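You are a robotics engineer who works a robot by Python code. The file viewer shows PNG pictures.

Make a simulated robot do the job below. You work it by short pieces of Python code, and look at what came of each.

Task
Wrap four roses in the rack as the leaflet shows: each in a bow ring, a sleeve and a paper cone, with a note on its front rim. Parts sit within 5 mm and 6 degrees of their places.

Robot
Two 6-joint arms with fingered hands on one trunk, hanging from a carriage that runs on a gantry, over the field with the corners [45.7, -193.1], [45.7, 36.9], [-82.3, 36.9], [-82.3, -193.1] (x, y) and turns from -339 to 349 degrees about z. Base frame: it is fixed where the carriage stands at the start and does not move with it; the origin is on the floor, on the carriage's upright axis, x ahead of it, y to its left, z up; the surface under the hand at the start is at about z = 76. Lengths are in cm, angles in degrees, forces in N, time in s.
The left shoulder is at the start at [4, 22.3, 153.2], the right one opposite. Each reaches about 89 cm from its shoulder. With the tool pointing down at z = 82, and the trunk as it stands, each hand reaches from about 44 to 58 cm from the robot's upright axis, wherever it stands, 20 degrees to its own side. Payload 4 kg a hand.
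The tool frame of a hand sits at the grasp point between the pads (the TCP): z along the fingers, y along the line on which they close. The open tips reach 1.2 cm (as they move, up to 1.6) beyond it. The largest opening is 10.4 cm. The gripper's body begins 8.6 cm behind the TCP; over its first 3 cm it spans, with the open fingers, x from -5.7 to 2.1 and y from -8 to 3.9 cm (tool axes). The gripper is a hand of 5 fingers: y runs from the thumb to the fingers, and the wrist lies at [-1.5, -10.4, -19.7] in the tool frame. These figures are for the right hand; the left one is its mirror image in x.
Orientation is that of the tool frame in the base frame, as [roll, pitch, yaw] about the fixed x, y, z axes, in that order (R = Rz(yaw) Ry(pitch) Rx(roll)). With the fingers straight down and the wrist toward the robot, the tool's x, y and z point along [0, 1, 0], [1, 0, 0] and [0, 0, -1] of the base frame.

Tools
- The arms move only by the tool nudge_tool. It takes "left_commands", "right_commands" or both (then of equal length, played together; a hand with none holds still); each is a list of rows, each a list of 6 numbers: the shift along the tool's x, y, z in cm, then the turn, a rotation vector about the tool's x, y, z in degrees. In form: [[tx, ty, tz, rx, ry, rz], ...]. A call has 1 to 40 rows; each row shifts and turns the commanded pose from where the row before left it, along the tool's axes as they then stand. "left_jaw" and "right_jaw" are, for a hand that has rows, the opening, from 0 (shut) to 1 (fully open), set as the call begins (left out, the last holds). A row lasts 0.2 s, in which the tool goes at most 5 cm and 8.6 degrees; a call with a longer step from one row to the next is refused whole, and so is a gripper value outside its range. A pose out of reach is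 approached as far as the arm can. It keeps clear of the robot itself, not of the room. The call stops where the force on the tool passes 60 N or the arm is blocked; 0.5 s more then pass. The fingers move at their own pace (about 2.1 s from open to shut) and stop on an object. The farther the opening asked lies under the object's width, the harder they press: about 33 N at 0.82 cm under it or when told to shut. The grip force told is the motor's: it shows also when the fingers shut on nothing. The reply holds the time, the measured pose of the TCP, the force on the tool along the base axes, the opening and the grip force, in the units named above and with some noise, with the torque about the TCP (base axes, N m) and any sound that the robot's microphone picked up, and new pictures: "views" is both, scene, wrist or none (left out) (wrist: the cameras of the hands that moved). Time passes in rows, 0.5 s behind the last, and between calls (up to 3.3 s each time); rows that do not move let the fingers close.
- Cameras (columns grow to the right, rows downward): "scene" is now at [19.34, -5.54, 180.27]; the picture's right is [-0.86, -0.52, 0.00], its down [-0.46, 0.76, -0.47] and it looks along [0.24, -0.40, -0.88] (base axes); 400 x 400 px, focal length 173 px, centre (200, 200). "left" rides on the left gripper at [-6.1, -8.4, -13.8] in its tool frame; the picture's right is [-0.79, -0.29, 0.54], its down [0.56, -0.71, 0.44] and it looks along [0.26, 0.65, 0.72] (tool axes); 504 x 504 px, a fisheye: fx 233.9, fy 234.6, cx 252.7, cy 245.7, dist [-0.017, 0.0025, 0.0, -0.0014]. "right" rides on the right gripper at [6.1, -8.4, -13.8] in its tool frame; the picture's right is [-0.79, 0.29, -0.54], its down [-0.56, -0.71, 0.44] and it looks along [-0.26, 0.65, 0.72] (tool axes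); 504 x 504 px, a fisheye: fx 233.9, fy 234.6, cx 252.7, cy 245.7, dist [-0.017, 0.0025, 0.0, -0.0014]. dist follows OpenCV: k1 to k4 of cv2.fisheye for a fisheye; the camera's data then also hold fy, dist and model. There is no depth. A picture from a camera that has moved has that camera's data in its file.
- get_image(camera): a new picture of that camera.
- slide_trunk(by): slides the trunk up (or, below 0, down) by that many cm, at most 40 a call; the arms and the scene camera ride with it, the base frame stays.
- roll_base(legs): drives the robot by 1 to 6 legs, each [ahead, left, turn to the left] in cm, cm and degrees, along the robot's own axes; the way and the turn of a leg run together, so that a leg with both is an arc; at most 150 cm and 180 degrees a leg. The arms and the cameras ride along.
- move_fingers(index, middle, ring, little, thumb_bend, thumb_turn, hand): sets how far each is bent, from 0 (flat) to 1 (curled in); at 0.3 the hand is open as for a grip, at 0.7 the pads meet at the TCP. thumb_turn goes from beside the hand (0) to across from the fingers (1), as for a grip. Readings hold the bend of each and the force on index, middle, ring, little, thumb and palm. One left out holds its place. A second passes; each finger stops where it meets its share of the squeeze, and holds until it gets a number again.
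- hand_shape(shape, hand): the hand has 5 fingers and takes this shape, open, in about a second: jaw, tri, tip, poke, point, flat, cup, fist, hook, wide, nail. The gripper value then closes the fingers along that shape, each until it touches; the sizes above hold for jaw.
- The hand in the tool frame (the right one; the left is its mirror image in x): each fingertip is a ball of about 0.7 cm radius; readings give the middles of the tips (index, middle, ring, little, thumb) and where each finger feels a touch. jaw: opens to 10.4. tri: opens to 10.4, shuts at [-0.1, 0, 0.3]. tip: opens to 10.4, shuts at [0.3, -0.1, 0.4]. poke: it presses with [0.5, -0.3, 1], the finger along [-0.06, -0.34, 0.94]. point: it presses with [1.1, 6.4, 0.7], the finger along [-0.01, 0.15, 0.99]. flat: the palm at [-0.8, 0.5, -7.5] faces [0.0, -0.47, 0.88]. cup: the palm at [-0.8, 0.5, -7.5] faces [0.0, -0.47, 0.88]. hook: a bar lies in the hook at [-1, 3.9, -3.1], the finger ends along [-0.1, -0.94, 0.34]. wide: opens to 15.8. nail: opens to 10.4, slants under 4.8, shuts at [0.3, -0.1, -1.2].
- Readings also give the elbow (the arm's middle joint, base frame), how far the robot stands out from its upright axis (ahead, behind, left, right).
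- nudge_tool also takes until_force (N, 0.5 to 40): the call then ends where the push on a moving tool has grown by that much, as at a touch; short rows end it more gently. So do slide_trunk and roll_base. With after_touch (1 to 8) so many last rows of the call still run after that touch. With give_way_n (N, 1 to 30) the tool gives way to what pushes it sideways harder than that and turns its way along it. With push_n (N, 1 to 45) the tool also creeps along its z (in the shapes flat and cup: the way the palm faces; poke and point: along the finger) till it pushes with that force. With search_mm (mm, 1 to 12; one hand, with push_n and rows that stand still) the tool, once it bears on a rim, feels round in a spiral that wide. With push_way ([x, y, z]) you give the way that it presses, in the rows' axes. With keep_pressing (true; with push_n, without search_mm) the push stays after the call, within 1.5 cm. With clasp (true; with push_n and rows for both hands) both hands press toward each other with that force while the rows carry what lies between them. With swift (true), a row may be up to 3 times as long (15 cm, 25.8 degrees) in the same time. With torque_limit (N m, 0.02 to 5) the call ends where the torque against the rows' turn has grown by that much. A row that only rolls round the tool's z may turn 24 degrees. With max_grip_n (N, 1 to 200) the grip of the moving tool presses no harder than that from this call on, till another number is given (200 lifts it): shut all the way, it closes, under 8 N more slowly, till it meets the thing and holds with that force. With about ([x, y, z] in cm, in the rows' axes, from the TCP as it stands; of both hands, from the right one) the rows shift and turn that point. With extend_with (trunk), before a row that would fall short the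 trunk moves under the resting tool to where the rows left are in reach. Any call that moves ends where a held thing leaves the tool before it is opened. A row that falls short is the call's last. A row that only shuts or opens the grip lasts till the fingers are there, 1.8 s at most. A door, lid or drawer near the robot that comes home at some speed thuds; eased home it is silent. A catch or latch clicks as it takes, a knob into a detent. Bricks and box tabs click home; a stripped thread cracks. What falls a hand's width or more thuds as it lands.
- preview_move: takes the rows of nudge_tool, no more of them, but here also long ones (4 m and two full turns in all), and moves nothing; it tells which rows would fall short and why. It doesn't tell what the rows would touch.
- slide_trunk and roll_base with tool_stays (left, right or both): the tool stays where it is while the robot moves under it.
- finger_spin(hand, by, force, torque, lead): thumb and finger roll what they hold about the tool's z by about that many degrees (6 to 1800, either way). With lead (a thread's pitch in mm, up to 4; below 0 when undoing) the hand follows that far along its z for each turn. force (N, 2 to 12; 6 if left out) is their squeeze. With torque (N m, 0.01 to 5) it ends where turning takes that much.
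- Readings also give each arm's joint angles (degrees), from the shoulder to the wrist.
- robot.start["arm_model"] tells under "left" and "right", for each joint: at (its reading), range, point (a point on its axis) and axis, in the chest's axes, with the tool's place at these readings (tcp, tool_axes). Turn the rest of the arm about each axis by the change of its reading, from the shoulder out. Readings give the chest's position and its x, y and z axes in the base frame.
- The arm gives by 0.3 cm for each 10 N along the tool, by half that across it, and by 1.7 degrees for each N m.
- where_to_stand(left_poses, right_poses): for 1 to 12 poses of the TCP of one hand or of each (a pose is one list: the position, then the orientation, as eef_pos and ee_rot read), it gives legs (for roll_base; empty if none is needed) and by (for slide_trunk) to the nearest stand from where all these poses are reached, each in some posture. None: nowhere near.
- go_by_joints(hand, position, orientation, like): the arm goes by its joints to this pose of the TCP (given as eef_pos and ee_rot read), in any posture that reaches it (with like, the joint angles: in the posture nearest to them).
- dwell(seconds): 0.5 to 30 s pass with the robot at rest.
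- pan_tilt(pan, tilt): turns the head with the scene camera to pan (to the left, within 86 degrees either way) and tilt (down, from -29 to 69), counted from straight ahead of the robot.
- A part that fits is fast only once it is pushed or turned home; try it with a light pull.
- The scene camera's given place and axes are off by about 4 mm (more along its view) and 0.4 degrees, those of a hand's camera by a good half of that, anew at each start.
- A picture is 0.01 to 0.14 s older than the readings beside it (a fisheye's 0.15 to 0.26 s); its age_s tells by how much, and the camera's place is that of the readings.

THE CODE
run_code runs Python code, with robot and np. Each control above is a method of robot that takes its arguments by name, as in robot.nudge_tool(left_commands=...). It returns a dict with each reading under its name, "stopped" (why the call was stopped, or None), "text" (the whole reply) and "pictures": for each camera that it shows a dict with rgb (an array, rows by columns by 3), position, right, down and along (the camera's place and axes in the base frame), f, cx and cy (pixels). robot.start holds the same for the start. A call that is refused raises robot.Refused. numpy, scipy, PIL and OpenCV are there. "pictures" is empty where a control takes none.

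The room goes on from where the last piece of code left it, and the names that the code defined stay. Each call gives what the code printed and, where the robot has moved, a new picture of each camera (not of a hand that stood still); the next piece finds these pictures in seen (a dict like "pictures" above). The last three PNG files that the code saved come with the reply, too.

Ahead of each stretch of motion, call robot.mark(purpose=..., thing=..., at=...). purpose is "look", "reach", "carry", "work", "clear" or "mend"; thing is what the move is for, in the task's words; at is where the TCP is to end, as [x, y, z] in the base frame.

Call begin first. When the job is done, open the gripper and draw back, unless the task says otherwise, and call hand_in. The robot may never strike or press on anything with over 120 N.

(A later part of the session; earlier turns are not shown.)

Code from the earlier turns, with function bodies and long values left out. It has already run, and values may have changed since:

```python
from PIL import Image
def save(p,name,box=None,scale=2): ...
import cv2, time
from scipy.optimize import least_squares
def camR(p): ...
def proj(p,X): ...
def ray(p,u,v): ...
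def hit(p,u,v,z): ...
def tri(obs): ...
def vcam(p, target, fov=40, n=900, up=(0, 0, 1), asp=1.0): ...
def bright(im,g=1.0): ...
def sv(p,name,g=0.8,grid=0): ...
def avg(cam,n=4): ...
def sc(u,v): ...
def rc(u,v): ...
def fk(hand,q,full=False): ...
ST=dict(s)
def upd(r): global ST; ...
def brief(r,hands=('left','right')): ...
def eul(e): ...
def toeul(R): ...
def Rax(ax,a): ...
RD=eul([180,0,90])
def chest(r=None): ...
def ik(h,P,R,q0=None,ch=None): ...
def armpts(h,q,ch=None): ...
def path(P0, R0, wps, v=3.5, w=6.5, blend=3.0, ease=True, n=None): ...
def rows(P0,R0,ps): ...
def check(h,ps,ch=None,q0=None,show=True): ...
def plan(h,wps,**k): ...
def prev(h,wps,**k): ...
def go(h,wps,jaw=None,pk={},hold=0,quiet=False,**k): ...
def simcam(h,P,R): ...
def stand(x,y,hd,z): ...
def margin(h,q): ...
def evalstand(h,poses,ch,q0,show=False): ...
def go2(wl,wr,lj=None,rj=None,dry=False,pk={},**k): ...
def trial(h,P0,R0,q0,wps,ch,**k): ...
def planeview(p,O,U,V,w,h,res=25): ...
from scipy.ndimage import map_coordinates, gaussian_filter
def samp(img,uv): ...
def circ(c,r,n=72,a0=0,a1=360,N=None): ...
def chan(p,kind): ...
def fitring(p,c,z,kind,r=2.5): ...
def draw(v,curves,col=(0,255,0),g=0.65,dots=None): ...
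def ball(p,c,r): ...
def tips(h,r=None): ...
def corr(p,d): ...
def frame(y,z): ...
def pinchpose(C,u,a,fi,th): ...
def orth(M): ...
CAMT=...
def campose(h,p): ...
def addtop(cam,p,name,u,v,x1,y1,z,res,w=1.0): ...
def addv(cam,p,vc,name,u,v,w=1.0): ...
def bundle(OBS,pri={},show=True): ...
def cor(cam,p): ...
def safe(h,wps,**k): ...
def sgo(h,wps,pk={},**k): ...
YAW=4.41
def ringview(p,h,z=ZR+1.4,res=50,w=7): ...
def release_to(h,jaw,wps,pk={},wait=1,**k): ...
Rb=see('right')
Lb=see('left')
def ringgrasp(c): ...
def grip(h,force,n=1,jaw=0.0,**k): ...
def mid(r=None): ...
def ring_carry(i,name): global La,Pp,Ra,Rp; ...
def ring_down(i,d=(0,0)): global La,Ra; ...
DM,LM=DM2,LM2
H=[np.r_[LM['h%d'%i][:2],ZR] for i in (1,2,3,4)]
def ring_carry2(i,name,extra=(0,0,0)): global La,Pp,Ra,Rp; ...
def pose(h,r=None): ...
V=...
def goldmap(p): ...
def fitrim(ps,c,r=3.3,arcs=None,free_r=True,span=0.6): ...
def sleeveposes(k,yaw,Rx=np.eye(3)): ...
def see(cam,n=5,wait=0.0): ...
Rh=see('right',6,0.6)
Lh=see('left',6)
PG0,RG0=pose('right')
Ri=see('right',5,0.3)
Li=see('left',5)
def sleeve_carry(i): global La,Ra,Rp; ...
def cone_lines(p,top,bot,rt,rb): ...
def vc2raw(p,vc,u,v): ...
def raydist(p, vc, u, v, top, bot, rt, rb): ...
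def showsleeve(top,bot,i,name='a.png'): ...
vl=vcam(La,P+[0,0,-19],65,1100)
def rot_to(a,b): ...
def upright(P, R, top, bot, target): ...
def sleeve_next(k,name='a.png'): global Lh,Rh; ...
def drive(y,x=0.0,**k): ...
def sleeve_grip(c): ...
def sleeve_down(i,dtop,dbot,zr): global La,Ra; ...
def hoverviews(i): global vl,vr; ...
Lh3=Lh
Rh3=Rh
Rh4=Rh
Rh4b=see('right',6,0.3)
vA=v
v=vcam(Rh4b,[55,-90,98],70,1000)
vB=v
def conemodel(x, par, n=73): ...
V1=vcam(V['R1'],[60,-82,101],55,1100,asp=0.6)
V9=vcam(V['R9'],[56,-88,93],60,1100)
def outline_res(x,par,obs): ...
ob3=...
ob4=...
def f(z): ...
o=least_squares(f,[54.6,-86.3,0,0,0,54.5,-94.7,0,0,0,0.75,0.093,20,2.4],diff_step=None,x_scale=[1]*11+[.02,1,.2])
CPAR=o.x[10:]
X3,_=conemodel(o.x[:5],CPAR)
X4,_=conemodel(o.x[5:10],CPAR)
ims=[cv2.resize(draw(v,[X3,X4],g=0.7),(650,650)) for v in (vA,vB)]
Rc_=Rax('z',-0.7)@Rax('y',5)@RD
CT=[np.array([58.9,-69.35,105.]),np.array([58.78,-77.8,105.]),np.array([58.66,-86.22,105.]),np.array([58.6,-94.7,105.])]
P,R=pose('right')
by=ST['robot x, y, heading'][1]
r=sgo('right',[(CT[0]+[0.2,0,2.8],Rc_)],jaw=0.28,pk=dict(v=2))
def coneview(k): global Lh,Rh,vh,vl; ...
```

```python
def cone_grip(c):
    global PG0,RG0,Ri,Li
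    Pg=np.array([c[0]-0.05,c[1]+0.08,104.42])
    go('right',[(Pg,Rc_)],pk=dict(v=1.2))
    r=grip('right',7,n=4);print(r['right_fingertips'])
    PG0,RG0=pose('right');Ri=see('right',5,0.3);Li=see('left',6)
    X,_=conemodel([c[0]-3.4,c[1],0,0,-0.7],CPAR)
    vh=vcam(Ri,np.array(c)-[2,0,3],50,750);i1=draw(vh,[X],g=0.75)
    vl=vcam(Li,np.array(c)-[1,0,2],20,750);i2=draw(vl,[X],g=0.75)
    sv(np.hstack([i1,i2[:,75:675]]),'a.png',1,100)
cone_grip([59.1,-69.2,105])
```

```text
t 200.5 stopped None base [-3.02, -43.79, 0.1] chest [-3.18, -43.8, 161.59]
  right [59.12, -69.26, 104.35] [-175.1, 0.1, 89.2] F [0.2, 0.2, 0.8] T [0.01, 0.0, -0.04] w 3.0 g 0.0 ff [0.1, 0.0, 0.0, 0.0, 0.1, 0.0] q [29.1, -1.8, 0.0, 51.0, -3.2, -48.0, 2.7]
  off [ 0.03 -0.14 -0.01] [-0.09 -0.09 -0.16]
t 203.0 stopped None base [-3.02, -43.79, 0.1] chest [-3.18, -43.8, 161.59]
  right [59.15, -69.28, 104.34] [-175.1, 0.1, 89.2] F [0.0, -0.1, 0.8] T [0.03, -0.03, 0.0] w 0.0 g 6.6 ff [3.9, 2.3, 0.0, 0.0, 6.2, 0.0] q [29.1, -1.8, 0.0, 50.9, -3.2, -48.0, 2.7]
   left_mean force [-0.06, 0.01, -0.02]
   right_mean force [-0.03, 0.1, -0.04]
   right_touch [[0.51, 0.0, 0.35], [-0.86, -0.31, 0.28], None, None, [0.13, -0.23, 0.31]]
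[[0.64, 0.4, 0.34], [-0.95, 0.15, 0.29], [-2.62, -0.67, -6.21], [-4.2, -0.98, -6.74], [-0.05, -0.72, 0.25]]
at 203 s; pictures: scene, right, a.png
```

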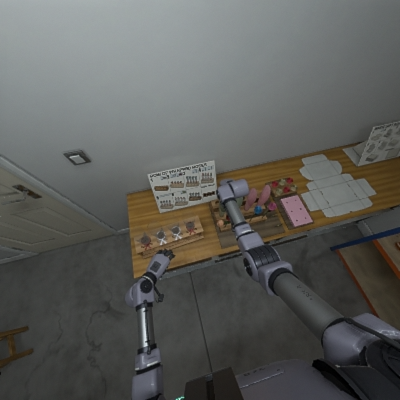

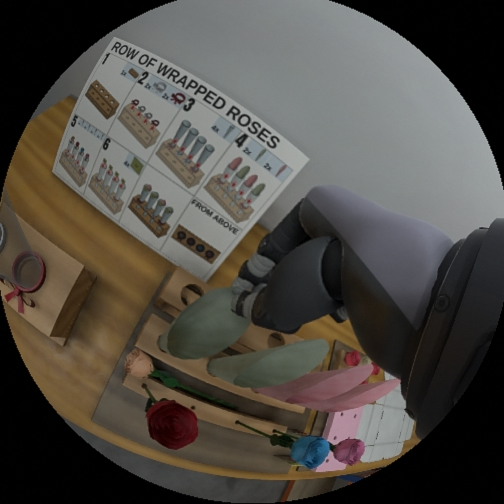

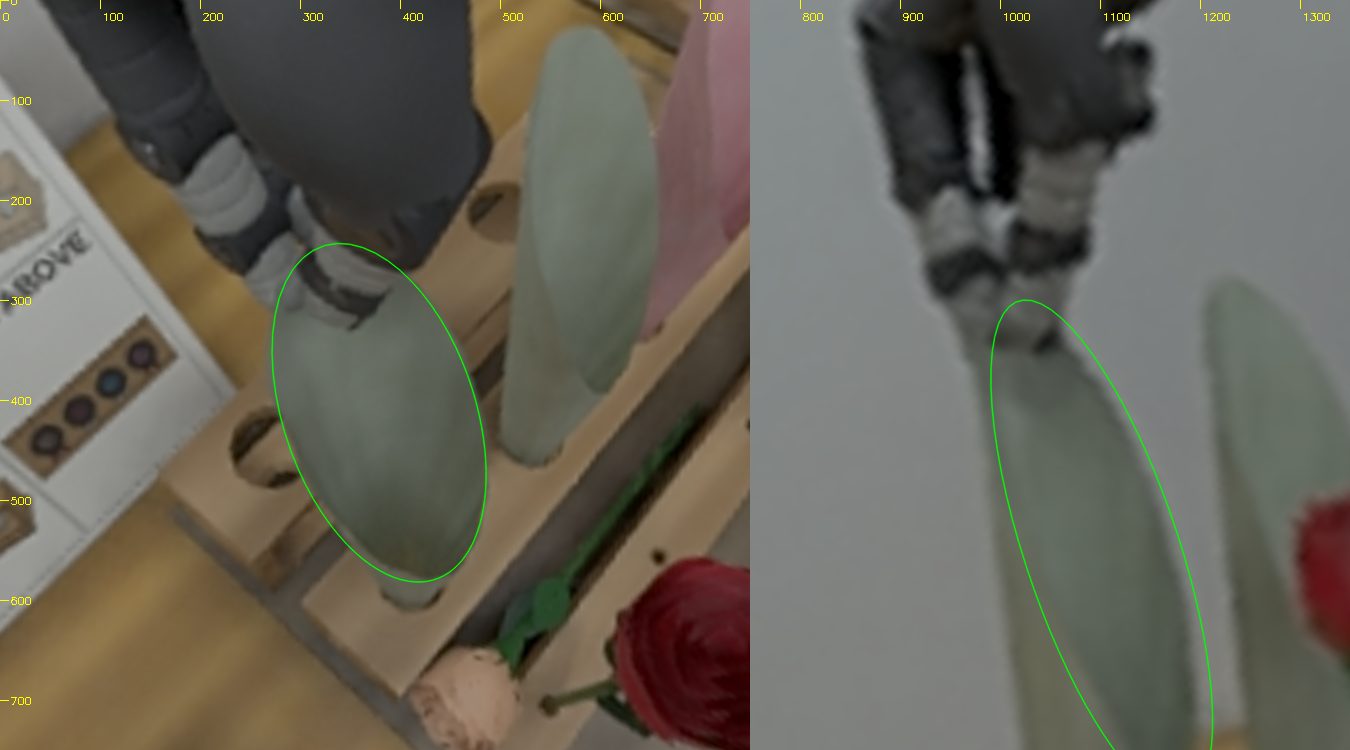

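```python
robot.mark(purpose='carry',thing='green paper cone',at=[53.7,-29.6,106.3])
P,R=pose('right');Rp=Rax('z',5.1)@Rc_
r=sgo('right',[(P+[0,0,12],R,3),([P[0]-1,P[1],136],Rp)],pk=dict(v=3))
Ra=see('right',6,0.6);La=see('left',8);print(r['right_fingertips'])
P,R=pose('right');M=R@RG0.T
def conepts(c,yaw=-0.7):
    X,Mc=conemodel([c[0]-3.4,c[1],0,0,yaw],CPAR);b=np.array([c[0]-3.4,c[1],77.2])
    return X,circ(b,0.8),b
X,Cb,b=conepts([59.1,-69.2]);tf=lambda A:(A-PG0)@M.T+P
v=vcam(Ra,P-[2,0,8],50,800);i1=draw(v,[tf(X),tf(Cb)],g=0.75)
v=vcam(La,P-[3,0,16],42,800);i2=draw(v,[tf(X),tf(Cb)],g=0.75)
sv(np.hstack([i1,i2[:,150:650]]),'a.png',1,100)
```

```text
right 13 rows; err 0.0 qmin [  27.   -2.    0.   54.   -3. -103.   -3.] qmax [ 40.  -1.   0.  95.   1. -51.   3.] maxstep 6.1 end [  40.   -1.    0.   95.    1. -103.   -3.]
t 206.0 stopped None base [-3.02, -43.78, 0.1] chest [-3.05, -43.87, 161.68]
  right [58.01, -69.04, 136.02] [-175.2, 0.0, 94.6] F [0.1, 0.0, 0.1] T [0.01, 0.0, 0.02] w 0.0 g 7.4 ff [3.9, 2.1, 0.1, 0.0, 5.9, 0.0] q [39.7, -1.8, 0.0, 95.2, 0.7, -102.8, -3.5]
   right_touch [[0.54, -0.13, 0.34], [-0.77, -0.28, 0.33], None, None, [0.13, -0.31, 0.3]]
  off [-0.07  0.18  0.05] [-0.03 -0.17  0.14]
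[[0.64, 0.4, 0.34], [-0.96, 0.31, 0.43], [-2.68, -0.36, -6.52], [-4.29, -0.73, -7.1], [-0.05, -0.72, 0.25]]
at 206 s; pictures: scene, right, a.png
```

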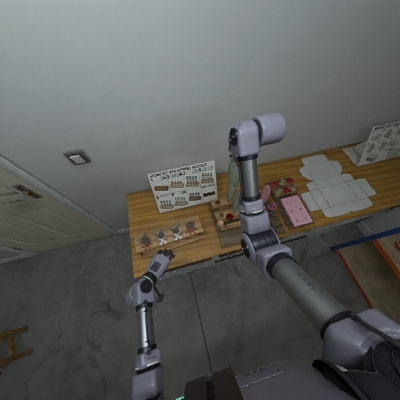

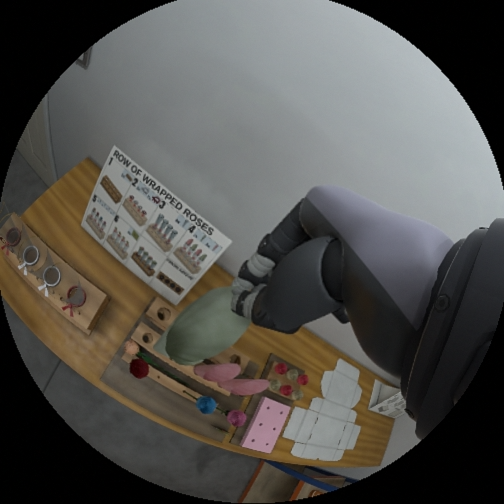

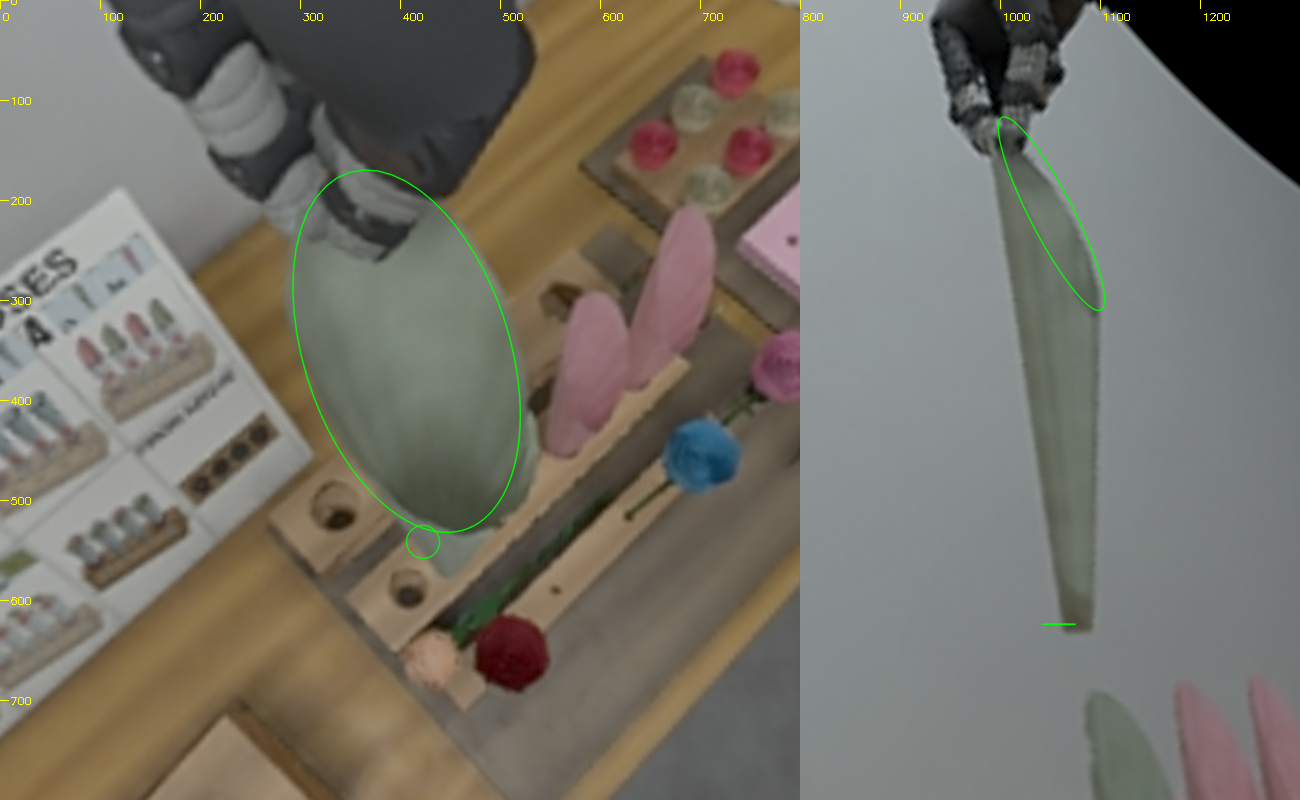

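```python
Ra0,La0,Pa0,Rot0=Ra,La,P.copy(),R.copy()
drive(H[1][1]+26,x=-3)
Ra=see('right',6,0.8);La=see('left',8)
def toolpic(p):
    # the picture with its camera expressed in the tool frame
    q=dict(p);M=CAMT['right'][1];q['position']=CAMT['right'][0].copy();q['right'],q['down'],q['along']=M.T
    return corr(q,DM['right'])
vt=lambda p,tg,fov,n: vcam(toolpic(p),tg,fov,n,up=(0,0,-1))
ims=[bright(vt(p,[0,-2.5,8],46,700)['rgb'],0.75) for p in (Ri,Ra)]
sv(np.hstack(ims),'a.png',1,100)
P,R=pose('right')
vl=vcam(La,P-[3,0,22],55,1000);sv(vl,'b.png',0.7,100)
```

```text
drive [-3.22, -3.6, 0.1] None 208.6
at 209 s; pictures: scene, right, left, a.png, b.png
```

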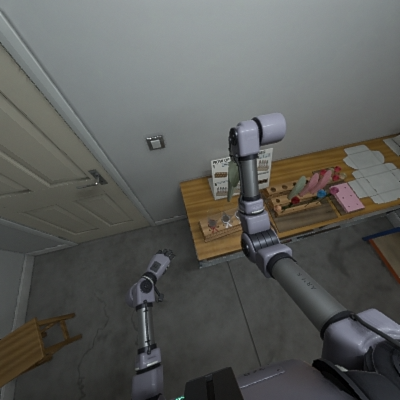

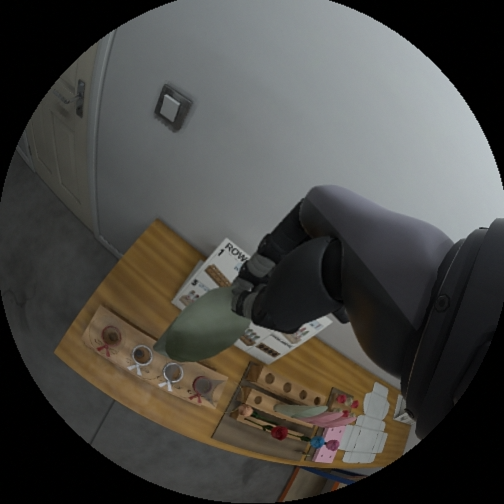

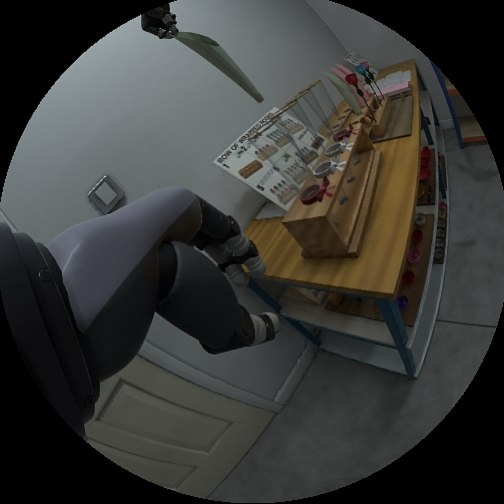

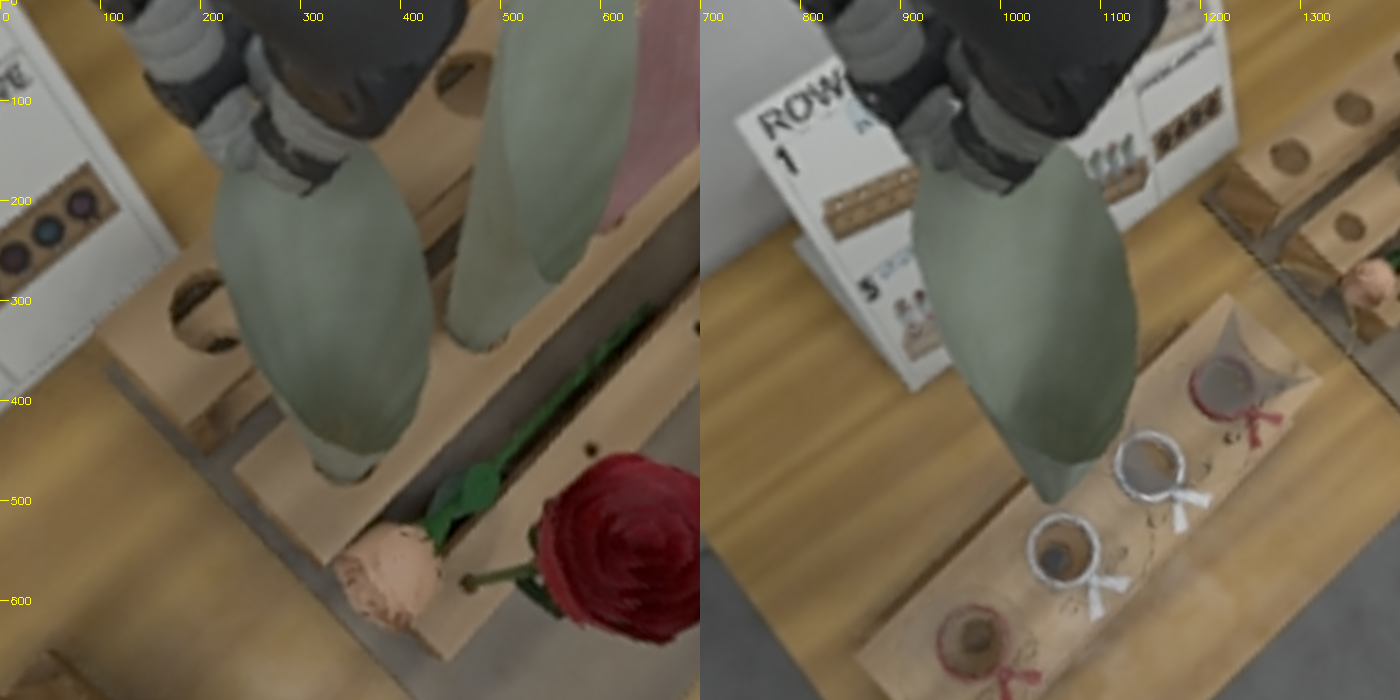

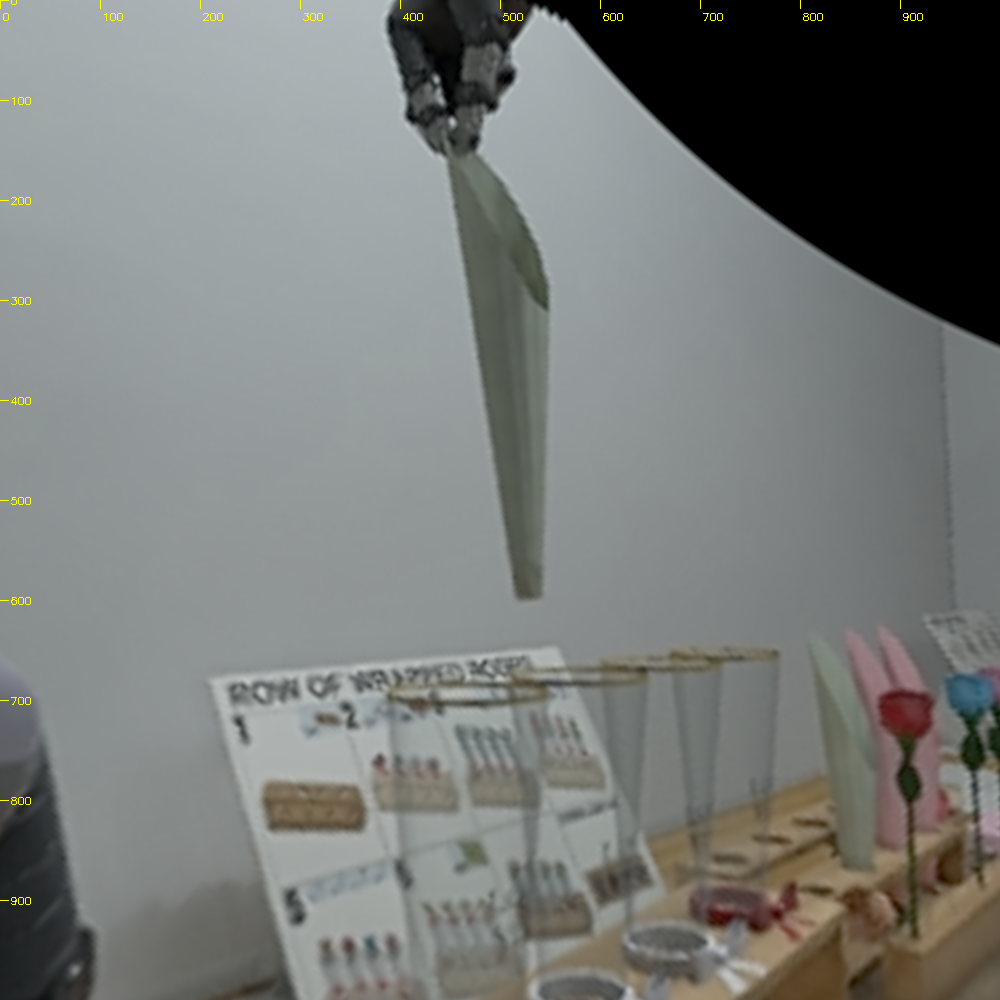

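```python
def tipfind(uv_t,uv_l,P,R):
    vt_=vt(Ra,[0,-2.5,8],46,700);d=R@ray(vt_,*uv_t);o=P+R@vt_['position']
    d2=ray(vl,*uv_l);o2=vl['position']
    A=np.eye(3)*2-np.outer(d,d)-np.outer(d2,d2);X=np.linalg.solve(A,(np.eye(3)-np.outer(d,d))@o+(np.eye(3)-np.outer(d2,d2))@o2)
    t=(X-o)@d;Xr=o+t*d;print('tip',X,'on right ray',Xr,'miss',np.linalg.norm(X-Xr),'tool',R.T@(Xr-P));return Xr
P,R=pose('right')
tip=tipfind((349,488),(528,598),P,R)
def cone_axis(P,R,tip,wall=(-0.0,-0.2,0.32)):
    W=P+R@np.array(wall);ex=R[:,1].copy()
    top=W.copy()
    for _ in range(4):
        a=top-tip;a/=np.linalg.norm(a);e=ex-a*(ex@a);e/=np.linalg.norm(e);top=W-3.3*e
    return top,W
top,W=cone_axis(P,R,tip,(-0.2,-0.2,0.32));print(top,tip,np.linalg.norm(top-tip))
P1,R1_=upright(P,R,top,tip,[H[1][0],H[1][1],top[2]-1]);print(P1,toeul(R1_))
r=sgo('right',[(P1,R1_,1.0),(P1-[0,0,22],R1_)],pk=dict(v=2.5))
Ra=see('right',6,0.6);La=see('left',8)
P,R=pose('right')
def insideview(i):
    top=np.r_[H[i][:2],105.25]
    v=vcam(Ra,top+[0,0,0],45,800);i1=draw(v,[circ(top,3.52),circ(H[i]+[0,0,1.25],2.42)],g=0.8)
    v=vcam(La,top-[0,0,8],45,800);i2=draw(v,[circ(top,3.52),np.linspace(top+[0,0,8],top-[0,0,27],5)],g=0.65)
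    sv(np.hstack([i1,i2[:,150:650]]),'a.png',1,100)
insideview(1)
```

```text
tip [ 53.28 -29.48 108.77] on right ray [ 53.24 -29.52 108.77] miss 0.060106864560015835 tool [ 0.12 -2.55 27.64]
[ 54.64 -29.7  135.96] [ 53.24 -29.52 108.77] 27.22650448396698
[ 53.74 -29.35 135.27] [-178.01    0.68   94.44]
right 13 rows; err 0.0 qmin [  16.   -2.    0.   87.   -0. -104.   -5.] qmax [ 38.  -2.   0. 107.   0. -68.  -4.] maxstep 5.5 end [ 16.  -2.   0.  87.   0. -68.  -5.]
t 211.6 stopped None base [-3.21, -3.55, 0.1] chest [-3.07, -3.93, 161.74]
  right [53.63, -29.19, 113.3] [-177.8, 0.5, 94.4] F [-0.6, 0.2, -0.3] T [0.01, -0.03, 0.03] w 0.0 g 7.0 ff [4.3, 1.8, 0.0, 0.1, 5.9, 0.0] q [15.8, -1.7, 0.0, 87.5, 0.6, -68.5, -4.7]
   right_touch [[0.42, -0.06, 0.43], [-0.61, -0.24, 0.42], None, None, [0.13, -0.15, 0.28]]
  off [-0.08  0.13 -0.02] [ 0.13  0.23 -0.07]
at 212 s; pictures: scene, right, a.png
```

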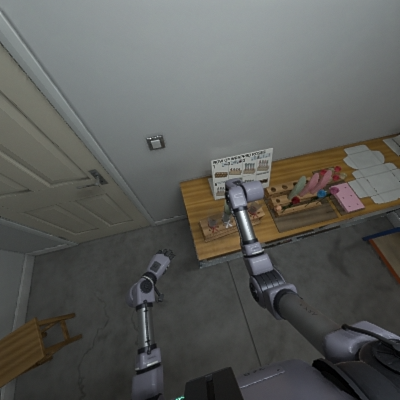

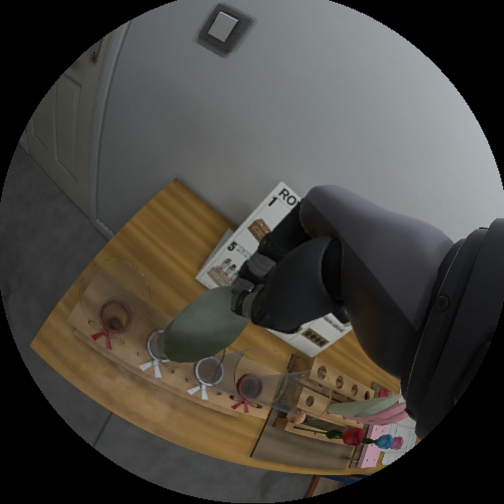

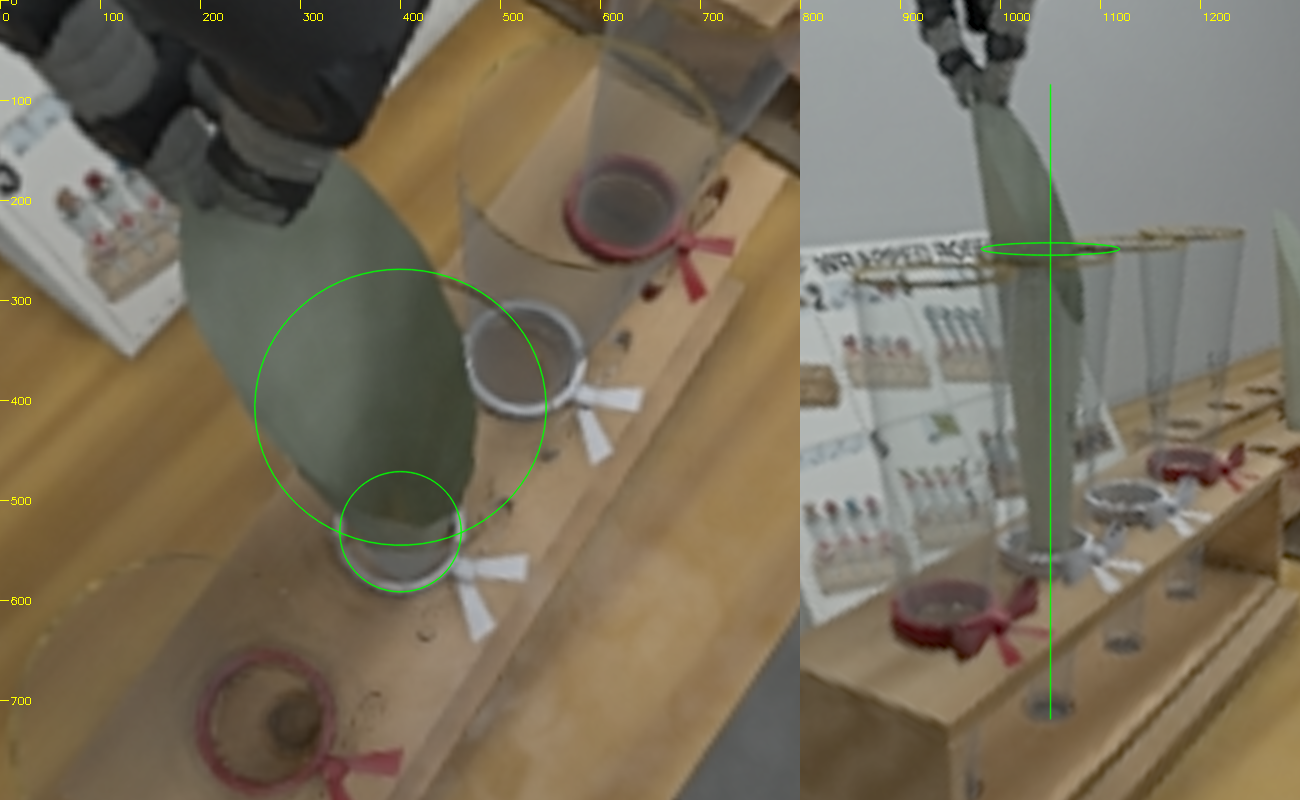

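```python
P,R=pose('right')
r=go('right',[([P1[0]-0.05,P1[1]-0.05,106.65],R1_)],pk=dict(v=1.0))
Ra=see('right',6,0.6);La=see('left',8);insideview(1)
```

```text
t 213.8 stopped None base [-3.21, -3.55, 0.1] chest [-3.06, -3.93, 161.74]
  right [53.72, -29.42, 106.6] [-178.2, 0.6, 94.4] F [0.1, 0.1, 0.4] T [-0.01, 0.0, -0.01] w 0.0 g 7.1 ff [4.6, 2.4, 0.1, 0.0, 6.7, 0.0] q [15.4, -1.2, 0.0, 75.7, 1.2, -55.9, -5.1]
   right_touch [[0.51, -0.14, 0.31], [-0.61, -0.32, 0.34], None, None, [-0.02, -0.22, 0.26]]
  off [-0.01 -0.04 -0.05] [ 0.05 -0.19 -0.05]
at 214 s; pictures: scene, right, a.png
```

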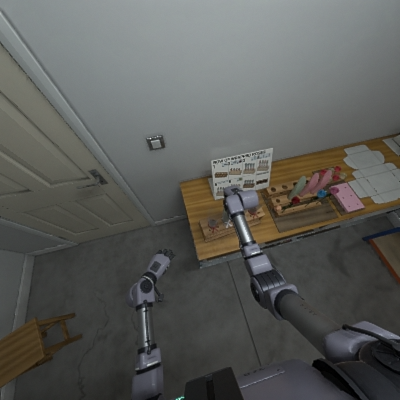

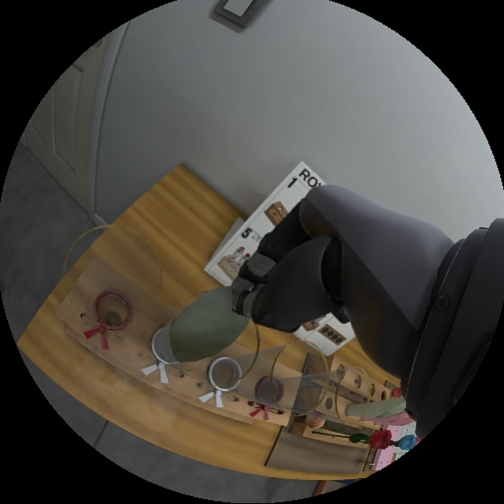

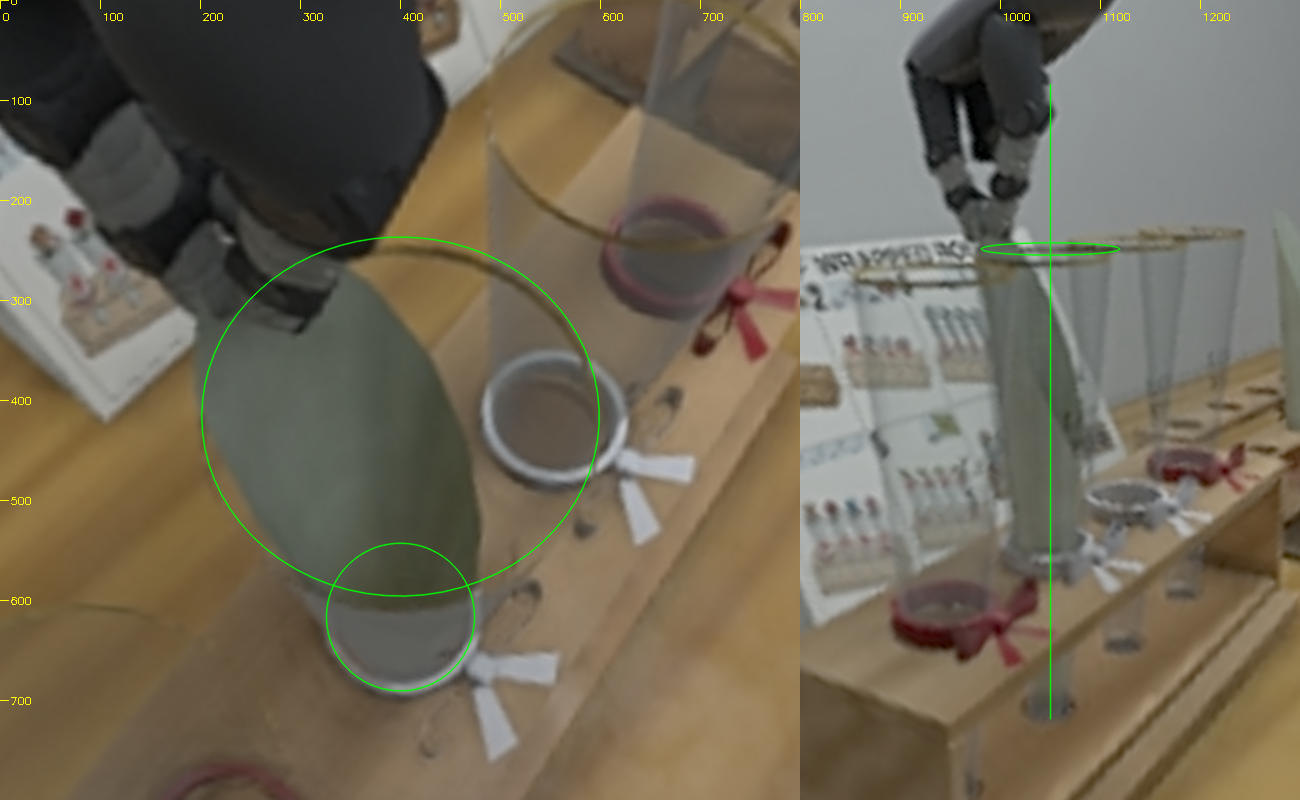

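```python
def cone_release(i):
    global Rb,Lb
    P,R=pose('right')
    robot.mark(purpose='clear',thing='paper cone',at=(P+[1.5,0,4]).round(1).tolist())
    release_to('right',0.28,[(P+[0,0,2.0],R,1.0),(P+[1.5,0,4],Rax('z',-2)@Rp)],wait=2,pk=dict(v=2))
    Rb=see('right',6,0.6);Lb=see('left',8)
    top=np.r_[H[i][:2],105.25]
    X,_=conemodel([H[i][0],H[i][1],0,0,YAW],CPAR);X=X+[0,0,1.3]
    v=vcam(Rb,top+[0,0,-3],45,800);i1=draw(v,[circ(top,3.52),X],g=0.8)
    v=vcam(Lb,top-[0,0,10],45,800);i2=draw(v,[X],g=0.65)
    sv(np.hstack([i1,i2[:,150:650]]),'a.png',1,100)
cone_release(1)
```

```text
right 4 rows; err 0.0 qmin [ 15.  -2.   0.  77.  -0. -65.  -5.] qmax [ 20.  -1.   0.  79.   1. -57.  -2.] maxstep 3.3 end [ 20.  -2.   0.  77.  -0. -65.  -2.]
t 216.7 stopped None base [-3.22, -3.55, 0.1] chest [-3.08, -3.93, 161.74]
  right [55.21, -29.36, 110.53] [-175.0, 0.2, 92.7] F [-0.5, 0.3, -0.5] T [-0.05, -0.03, -0.02] w 2.8 g 0.1 ff [0.0, 0.0, 0.1, 0.0, 0.0, 0.1] q [19.9, -1.5, 0.0, 77.4, -0.1, -65.3, -2.5]
at 217 s; pictures: scene, right, a.png
```

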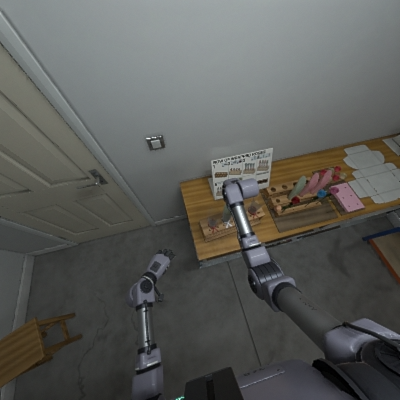

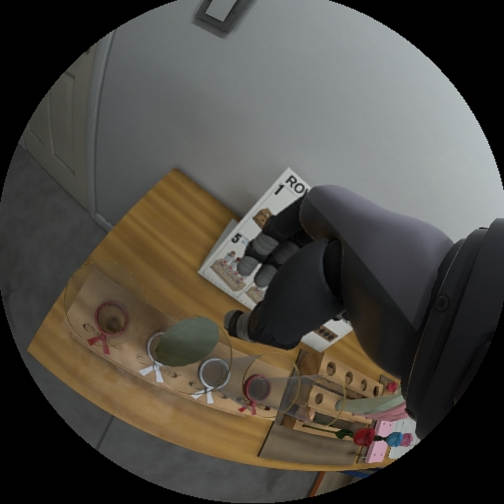

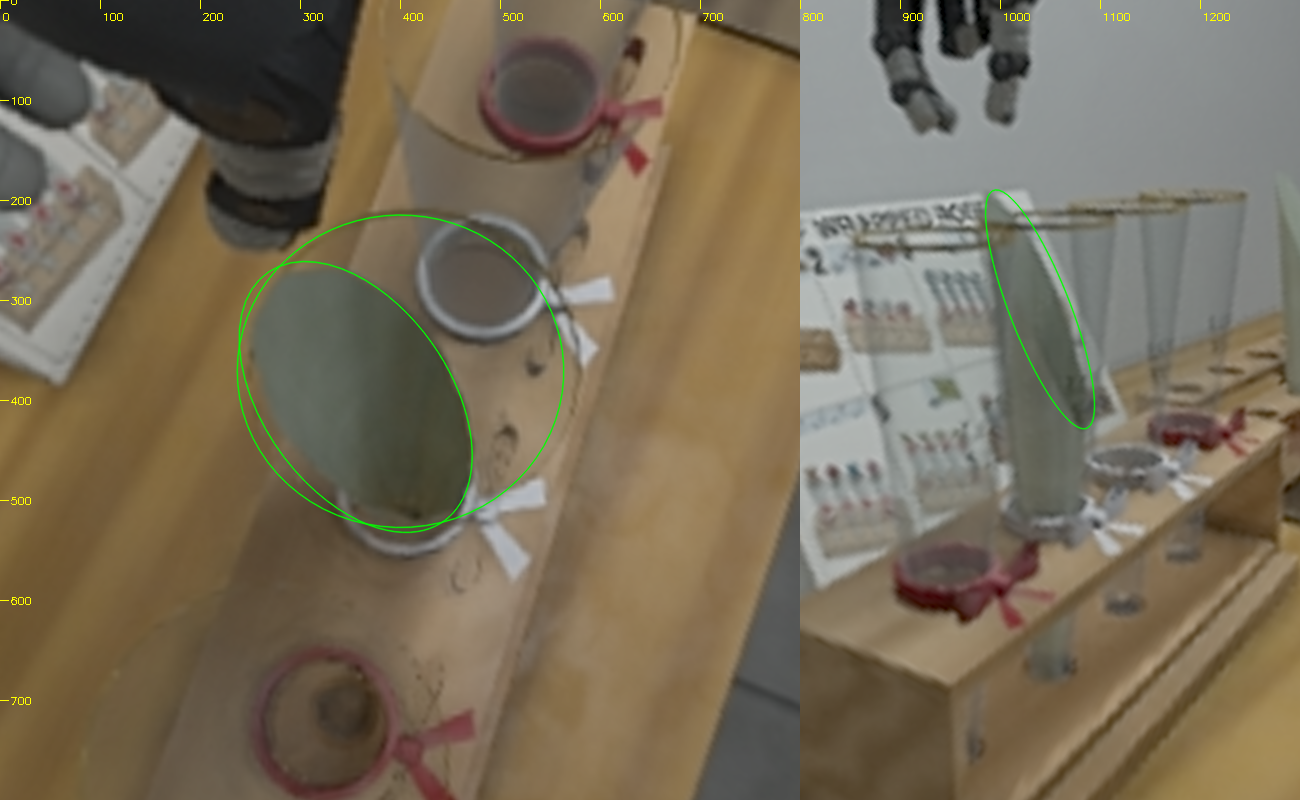

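```python
def cmodel(x,par,n=73):
    # x: axis x,y at z=99, lean x,y, yaw, dz ; par: r at 99, k, zc, A, B
    r99,k,zc,A,B=par;th=np.linspace(-np.pi,np.pi,n)
    zz=zc+A*np.cos(th)+B*np.cos(2*th)-99;r=r99+k*zz
    M=Rax('y',x[2])@Rax('x',-x[3])@Rax('z',x[4])
    return np.c_[r*np.cos(th),r*np.sin(th),zz]@M.T+[x[0],x[1],99+x[5]]
def edgepts(v,X,rng=0.4,mask=None,thr=0.0):
    uv=proj(v,X);t=np.gradient(uv,axis=0);t/=np.linalg.norm(t,axis=1)[:,None]+1e-9;nrm=np.c_[t[:,1],-t[:,0]]
    im=np.asarray(v['rgb'],float);lum=im.mean(2,keepdims=True)+8
    F=np.concatenate([im/lum*100,np.log(lum)*12],2)
    s_=v['f']/np.linalg.norm(X.mean(0)-v['position']);ds=np.linspace(-rng,rng,33)*s_
    G=[gaussian_filter(F[...,c],2) for c in range(4)]
    pts=uv[:,None]+ds[None,:,None]*nrm[:,None]
    pr=np.stack([samp(g,pts) for g in G],-1);pr=gaussian_filter(pr,(0.8,0,0));gm=np.linalg.norm(np.gradient(pr,axis=1),axis=2)
    j=gm.argmax(1);ok=(j>0)&(j<32)&(gm.max(1)>thr)
    return uv+ds[j][:,None]*nrm,nrm,ok,s_
def cfit(items,par,free_par=False,pri=None,its=3):
    # items: list of (views, x0); returns fitted x per item
    xs=[np.array(x,float) for _,x in items];x0s=[x.copy() for x in xs];par=np.array(par,float);par0=par.copy()
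    for it in range(its):
        E=[[(v,)+edgepts(v,cmodel(x,par),0.5 if it==0 else 0.3) for v in vs] for (vs,_),x in zip(items,xs)]
        def f(z):
            p=z[-5:] if free_par else par;out=[]
            for i,Es in enumerate(E):
                x=z[6*i:6*i+6];X=cmodel(x,p)
                for v,q,nr,ok,s_ in Es: out.append((((proj(v,X)-q)*nr).sum(1)/s_)[ok]/0.05)
                out.append((x-x0s[i])/np.array(pri))
            if free_par: out.append((p-par0)/[0.2,0.003,0.3,0.4,0.3])
            return np.concatenate(out)
        o=least_squares(f,np.r_[np.ravel(xs),par if free_par else []],loss='soft_l1')
        xs=[o.x[6*i:6*i+6] for i in range(len(xs))]
        if free_par: par=o.x[-5:]
    sd=np.sqrt(np.diag(np.linalg.pinv(o.jac.T@o.jac)))
    return xs,par,sd
vs=[vcam(Rh,[56.5,-69.2,100],40,600),vcam(Rh4b,[56,-94.7,100],50,600),vcam(Rh4b,[56,-86.2,100],50,600),vcam(Rh3,[56,-86.2,100],45,600),vcam(Rh4,[56,-94.7,100],45,600),vcam(Rh,[56.5,-77.8,100],40,600)]
xi=[[55.7,-69.2],[55.2,-94.7],[55.3,-86.2],[55.3,-86.2],[55.2,-94.7],[55.5,-77.7]]
xs,CP2,sd=cfit([([v],c+[0,0,-0.7,0]) for v,c in zip(vs,xi)],[2.8,0.093,98.9,6.1,0],True,pri=[0.3,0.3,0.6,0.6,1.0,0.15],its=4)
print(CP2);print(np.array(xs))
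ims=[draw(v,[cmodel(x,CP2)],g=0.75) for v,x in zip(vs,xs)]
Image.fromarray(np.vstack([np.hstack(ims[:3]),np.hstack(ims[3:])])).resize((1350,900)).save('a.png')
def yawcheck(p,i,name='b.png'):
    v=vcam(p,np.r_[H[i][:2],101],36,700)
    xs,_,sd=cfit([([v],[H[i][0],H[i][1],0,0,YAW,1.1])],CP2,False,pri=[0.3,0.3,0.6,0.6,15,0.3],its=4)
    print('cone',i+1,xs[0]-[H[i][0],H[i][1],0,0,YAW,0],'sd',sd);im=draw(v,[cmodel(xs[0],CP2)],g=0.75)
    if name: Image.fromarray(im).save(name)
    return im
yawcheck(Rb,1);
```

```text
[ 2.72  0.09 98.73  6.27 -0.01]
[[ 55.61 -69.14   1.55   0.28   3.11  -0.12]
 [ 55.2  -94.68   0.67  -0.18  -0.83  -0.02]
 [ 55.31 -86.25   0.49  -0.84  -1.26  -0.04]
 [ 55.29 -86.2    0.76  -0.21  -0.82   0.  ]
 [ 55.17 -94.67   0.52  -0.18  -0.66   0.16]
 [ 55.26 -77.63   0.29   0.07  -0.44   0.01]]
cone 2 [-0.21  0.27  0.49 -1.56 -2.25  1.01] sd [0.05 0.04 0.41 0.27 1.91 0.28]
at 217 s; pictures: a.png, b.png
```

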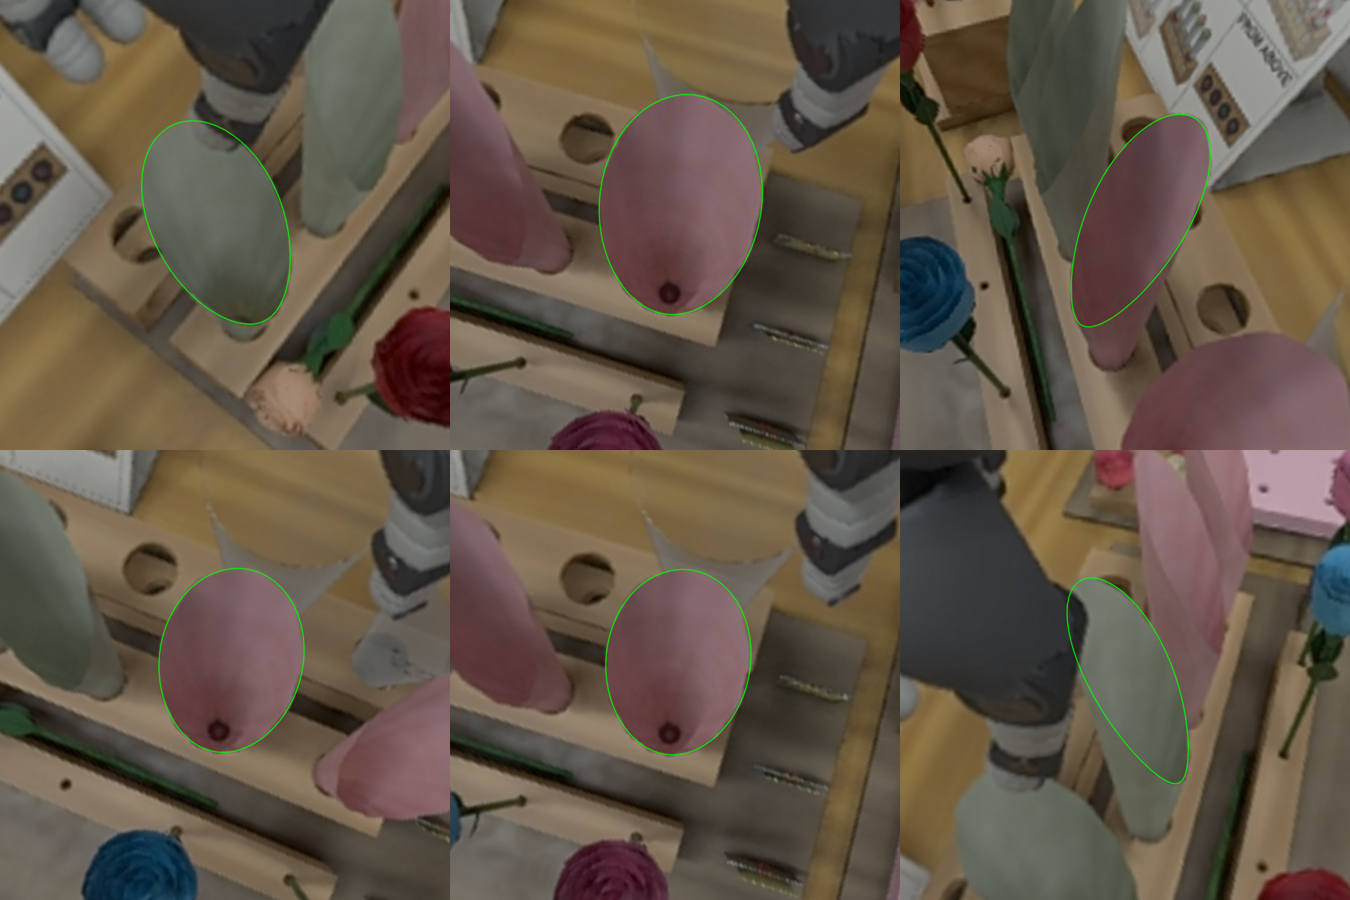

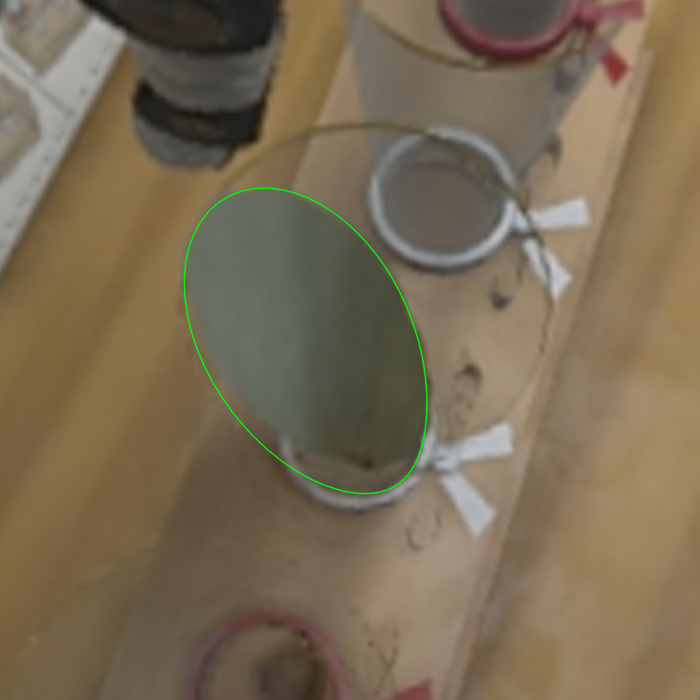

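```python
def edgepts2(v,X,kind,rng=0.6):
    uv=proj(v,X);t=np.gradient(uv,axis=0);t/=np.linalg.norm(t,axis=1)[:,None]+1e-9;nrm=np.c_[t[:,1],-t[:,0]]
    if ((uv-uv.mean(0))*nrm).sum()<0: nrm=-nrm
    im=np.asarray(v['rgb'],float);lum=im.mean(2)+5
    F=(im[...,1]-im[...,0])/lum*100 if kind=='g' else (im[...,0]+im[...,2]-2*im[...,1])/lum*100
    F=gaussian_filter(F,2);s_=v['f']/np.linalg.norm(X.mean(0)-v['position']);ds=np.linspace(-rng,rng,41)*s_
    pr=gaussian_filter(samp(F,uv[:,None]+ds[None,:,None]*nrm[:,None]),(0.8,0));g=-np.gradient(pr,axis=1)
    j=g.argmax(1);ok=(j>0)&(j<40)&(g.max(1)>0.35*np.median(g.max(1)))
    return uv+ds[j][:,None]*nrm,nrm,ok,s_
def yawcheck(ps,i,kind,name='b.png',c=None,y0=None,dz=1.1,zt=78.3,tol=0.2):
    c=H[i][:2] if c is None else np.array(c);y0=YAW if y0 is None else y0
    vs=[vcam(p,np.r_[c,101],np.degrees(2*np.arctan(7.5/np.linalg.norm(p['position']-np.r_[c,101]))),600) for p in ps]
    x=np.array([c[0],c[1],0,0,y0,dz]);n=len(vs)
    for it in range(4):
        E=[(v,)+edgepts2(v,cmodel(x,CP2),kind,0.7 if it<2 else 0.4) for v in vs]
        def f(z):
            X=cmodel(z,CP2);out=[(((proj(v,X)-q)*nr).sum(1)/s_)[ok]/0.1 for v,q,nr,ok,s_ in E]
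            tip=z[:2]-np.radians(z[2:4])*(99+z[5]-zt)
            return np.concatenate(out+[(tip-c)/tol,[(z[5]-dz)/0.3,(z[4]-y0)/20]])
        o=least_squares(f,x,loss='soft_l1');x=o.x
    sd=np.sqrt(np.diag(np.linalg.pinv(o.jac.T@o.jac)))
    print('cone',i+1,x-[c[0],c[1],0,0,y0,0],'sd',sd);ims=[]
    for v,q,nr,ok,s_ in E:
        im=draw(v,[cmodel(x,CP2)],g=0.75)
        for a in q[ok]: cv2.circle(im,(int(a[0]),int(a[1])),2,(255,255,0),-1)
        ims.append(im)
    im=np.hstack(ims)
    if name: Image.fromarray(im).save(name)
    return im
yawcheck([Rb],1,'g');
yawcheck([Rh],0,'g','c.png',c=[55.3,-69.25],y0=-0.7,dz=0,zt=77.2,tol=0.3);
```

```text
cone 2 [-0.36  0.15  2.38 -4.34  7.6   1.24] sd [0.06 0.07 0.58 0.45 2.07 0.35]
cone 1 [ 0.22  0.33  1.55 -1.83  0.57  0.02] sd [0.08 0.05 0.59 0.46 2.48 0.29]
at 217 s; pictures: b.png, c.png
```

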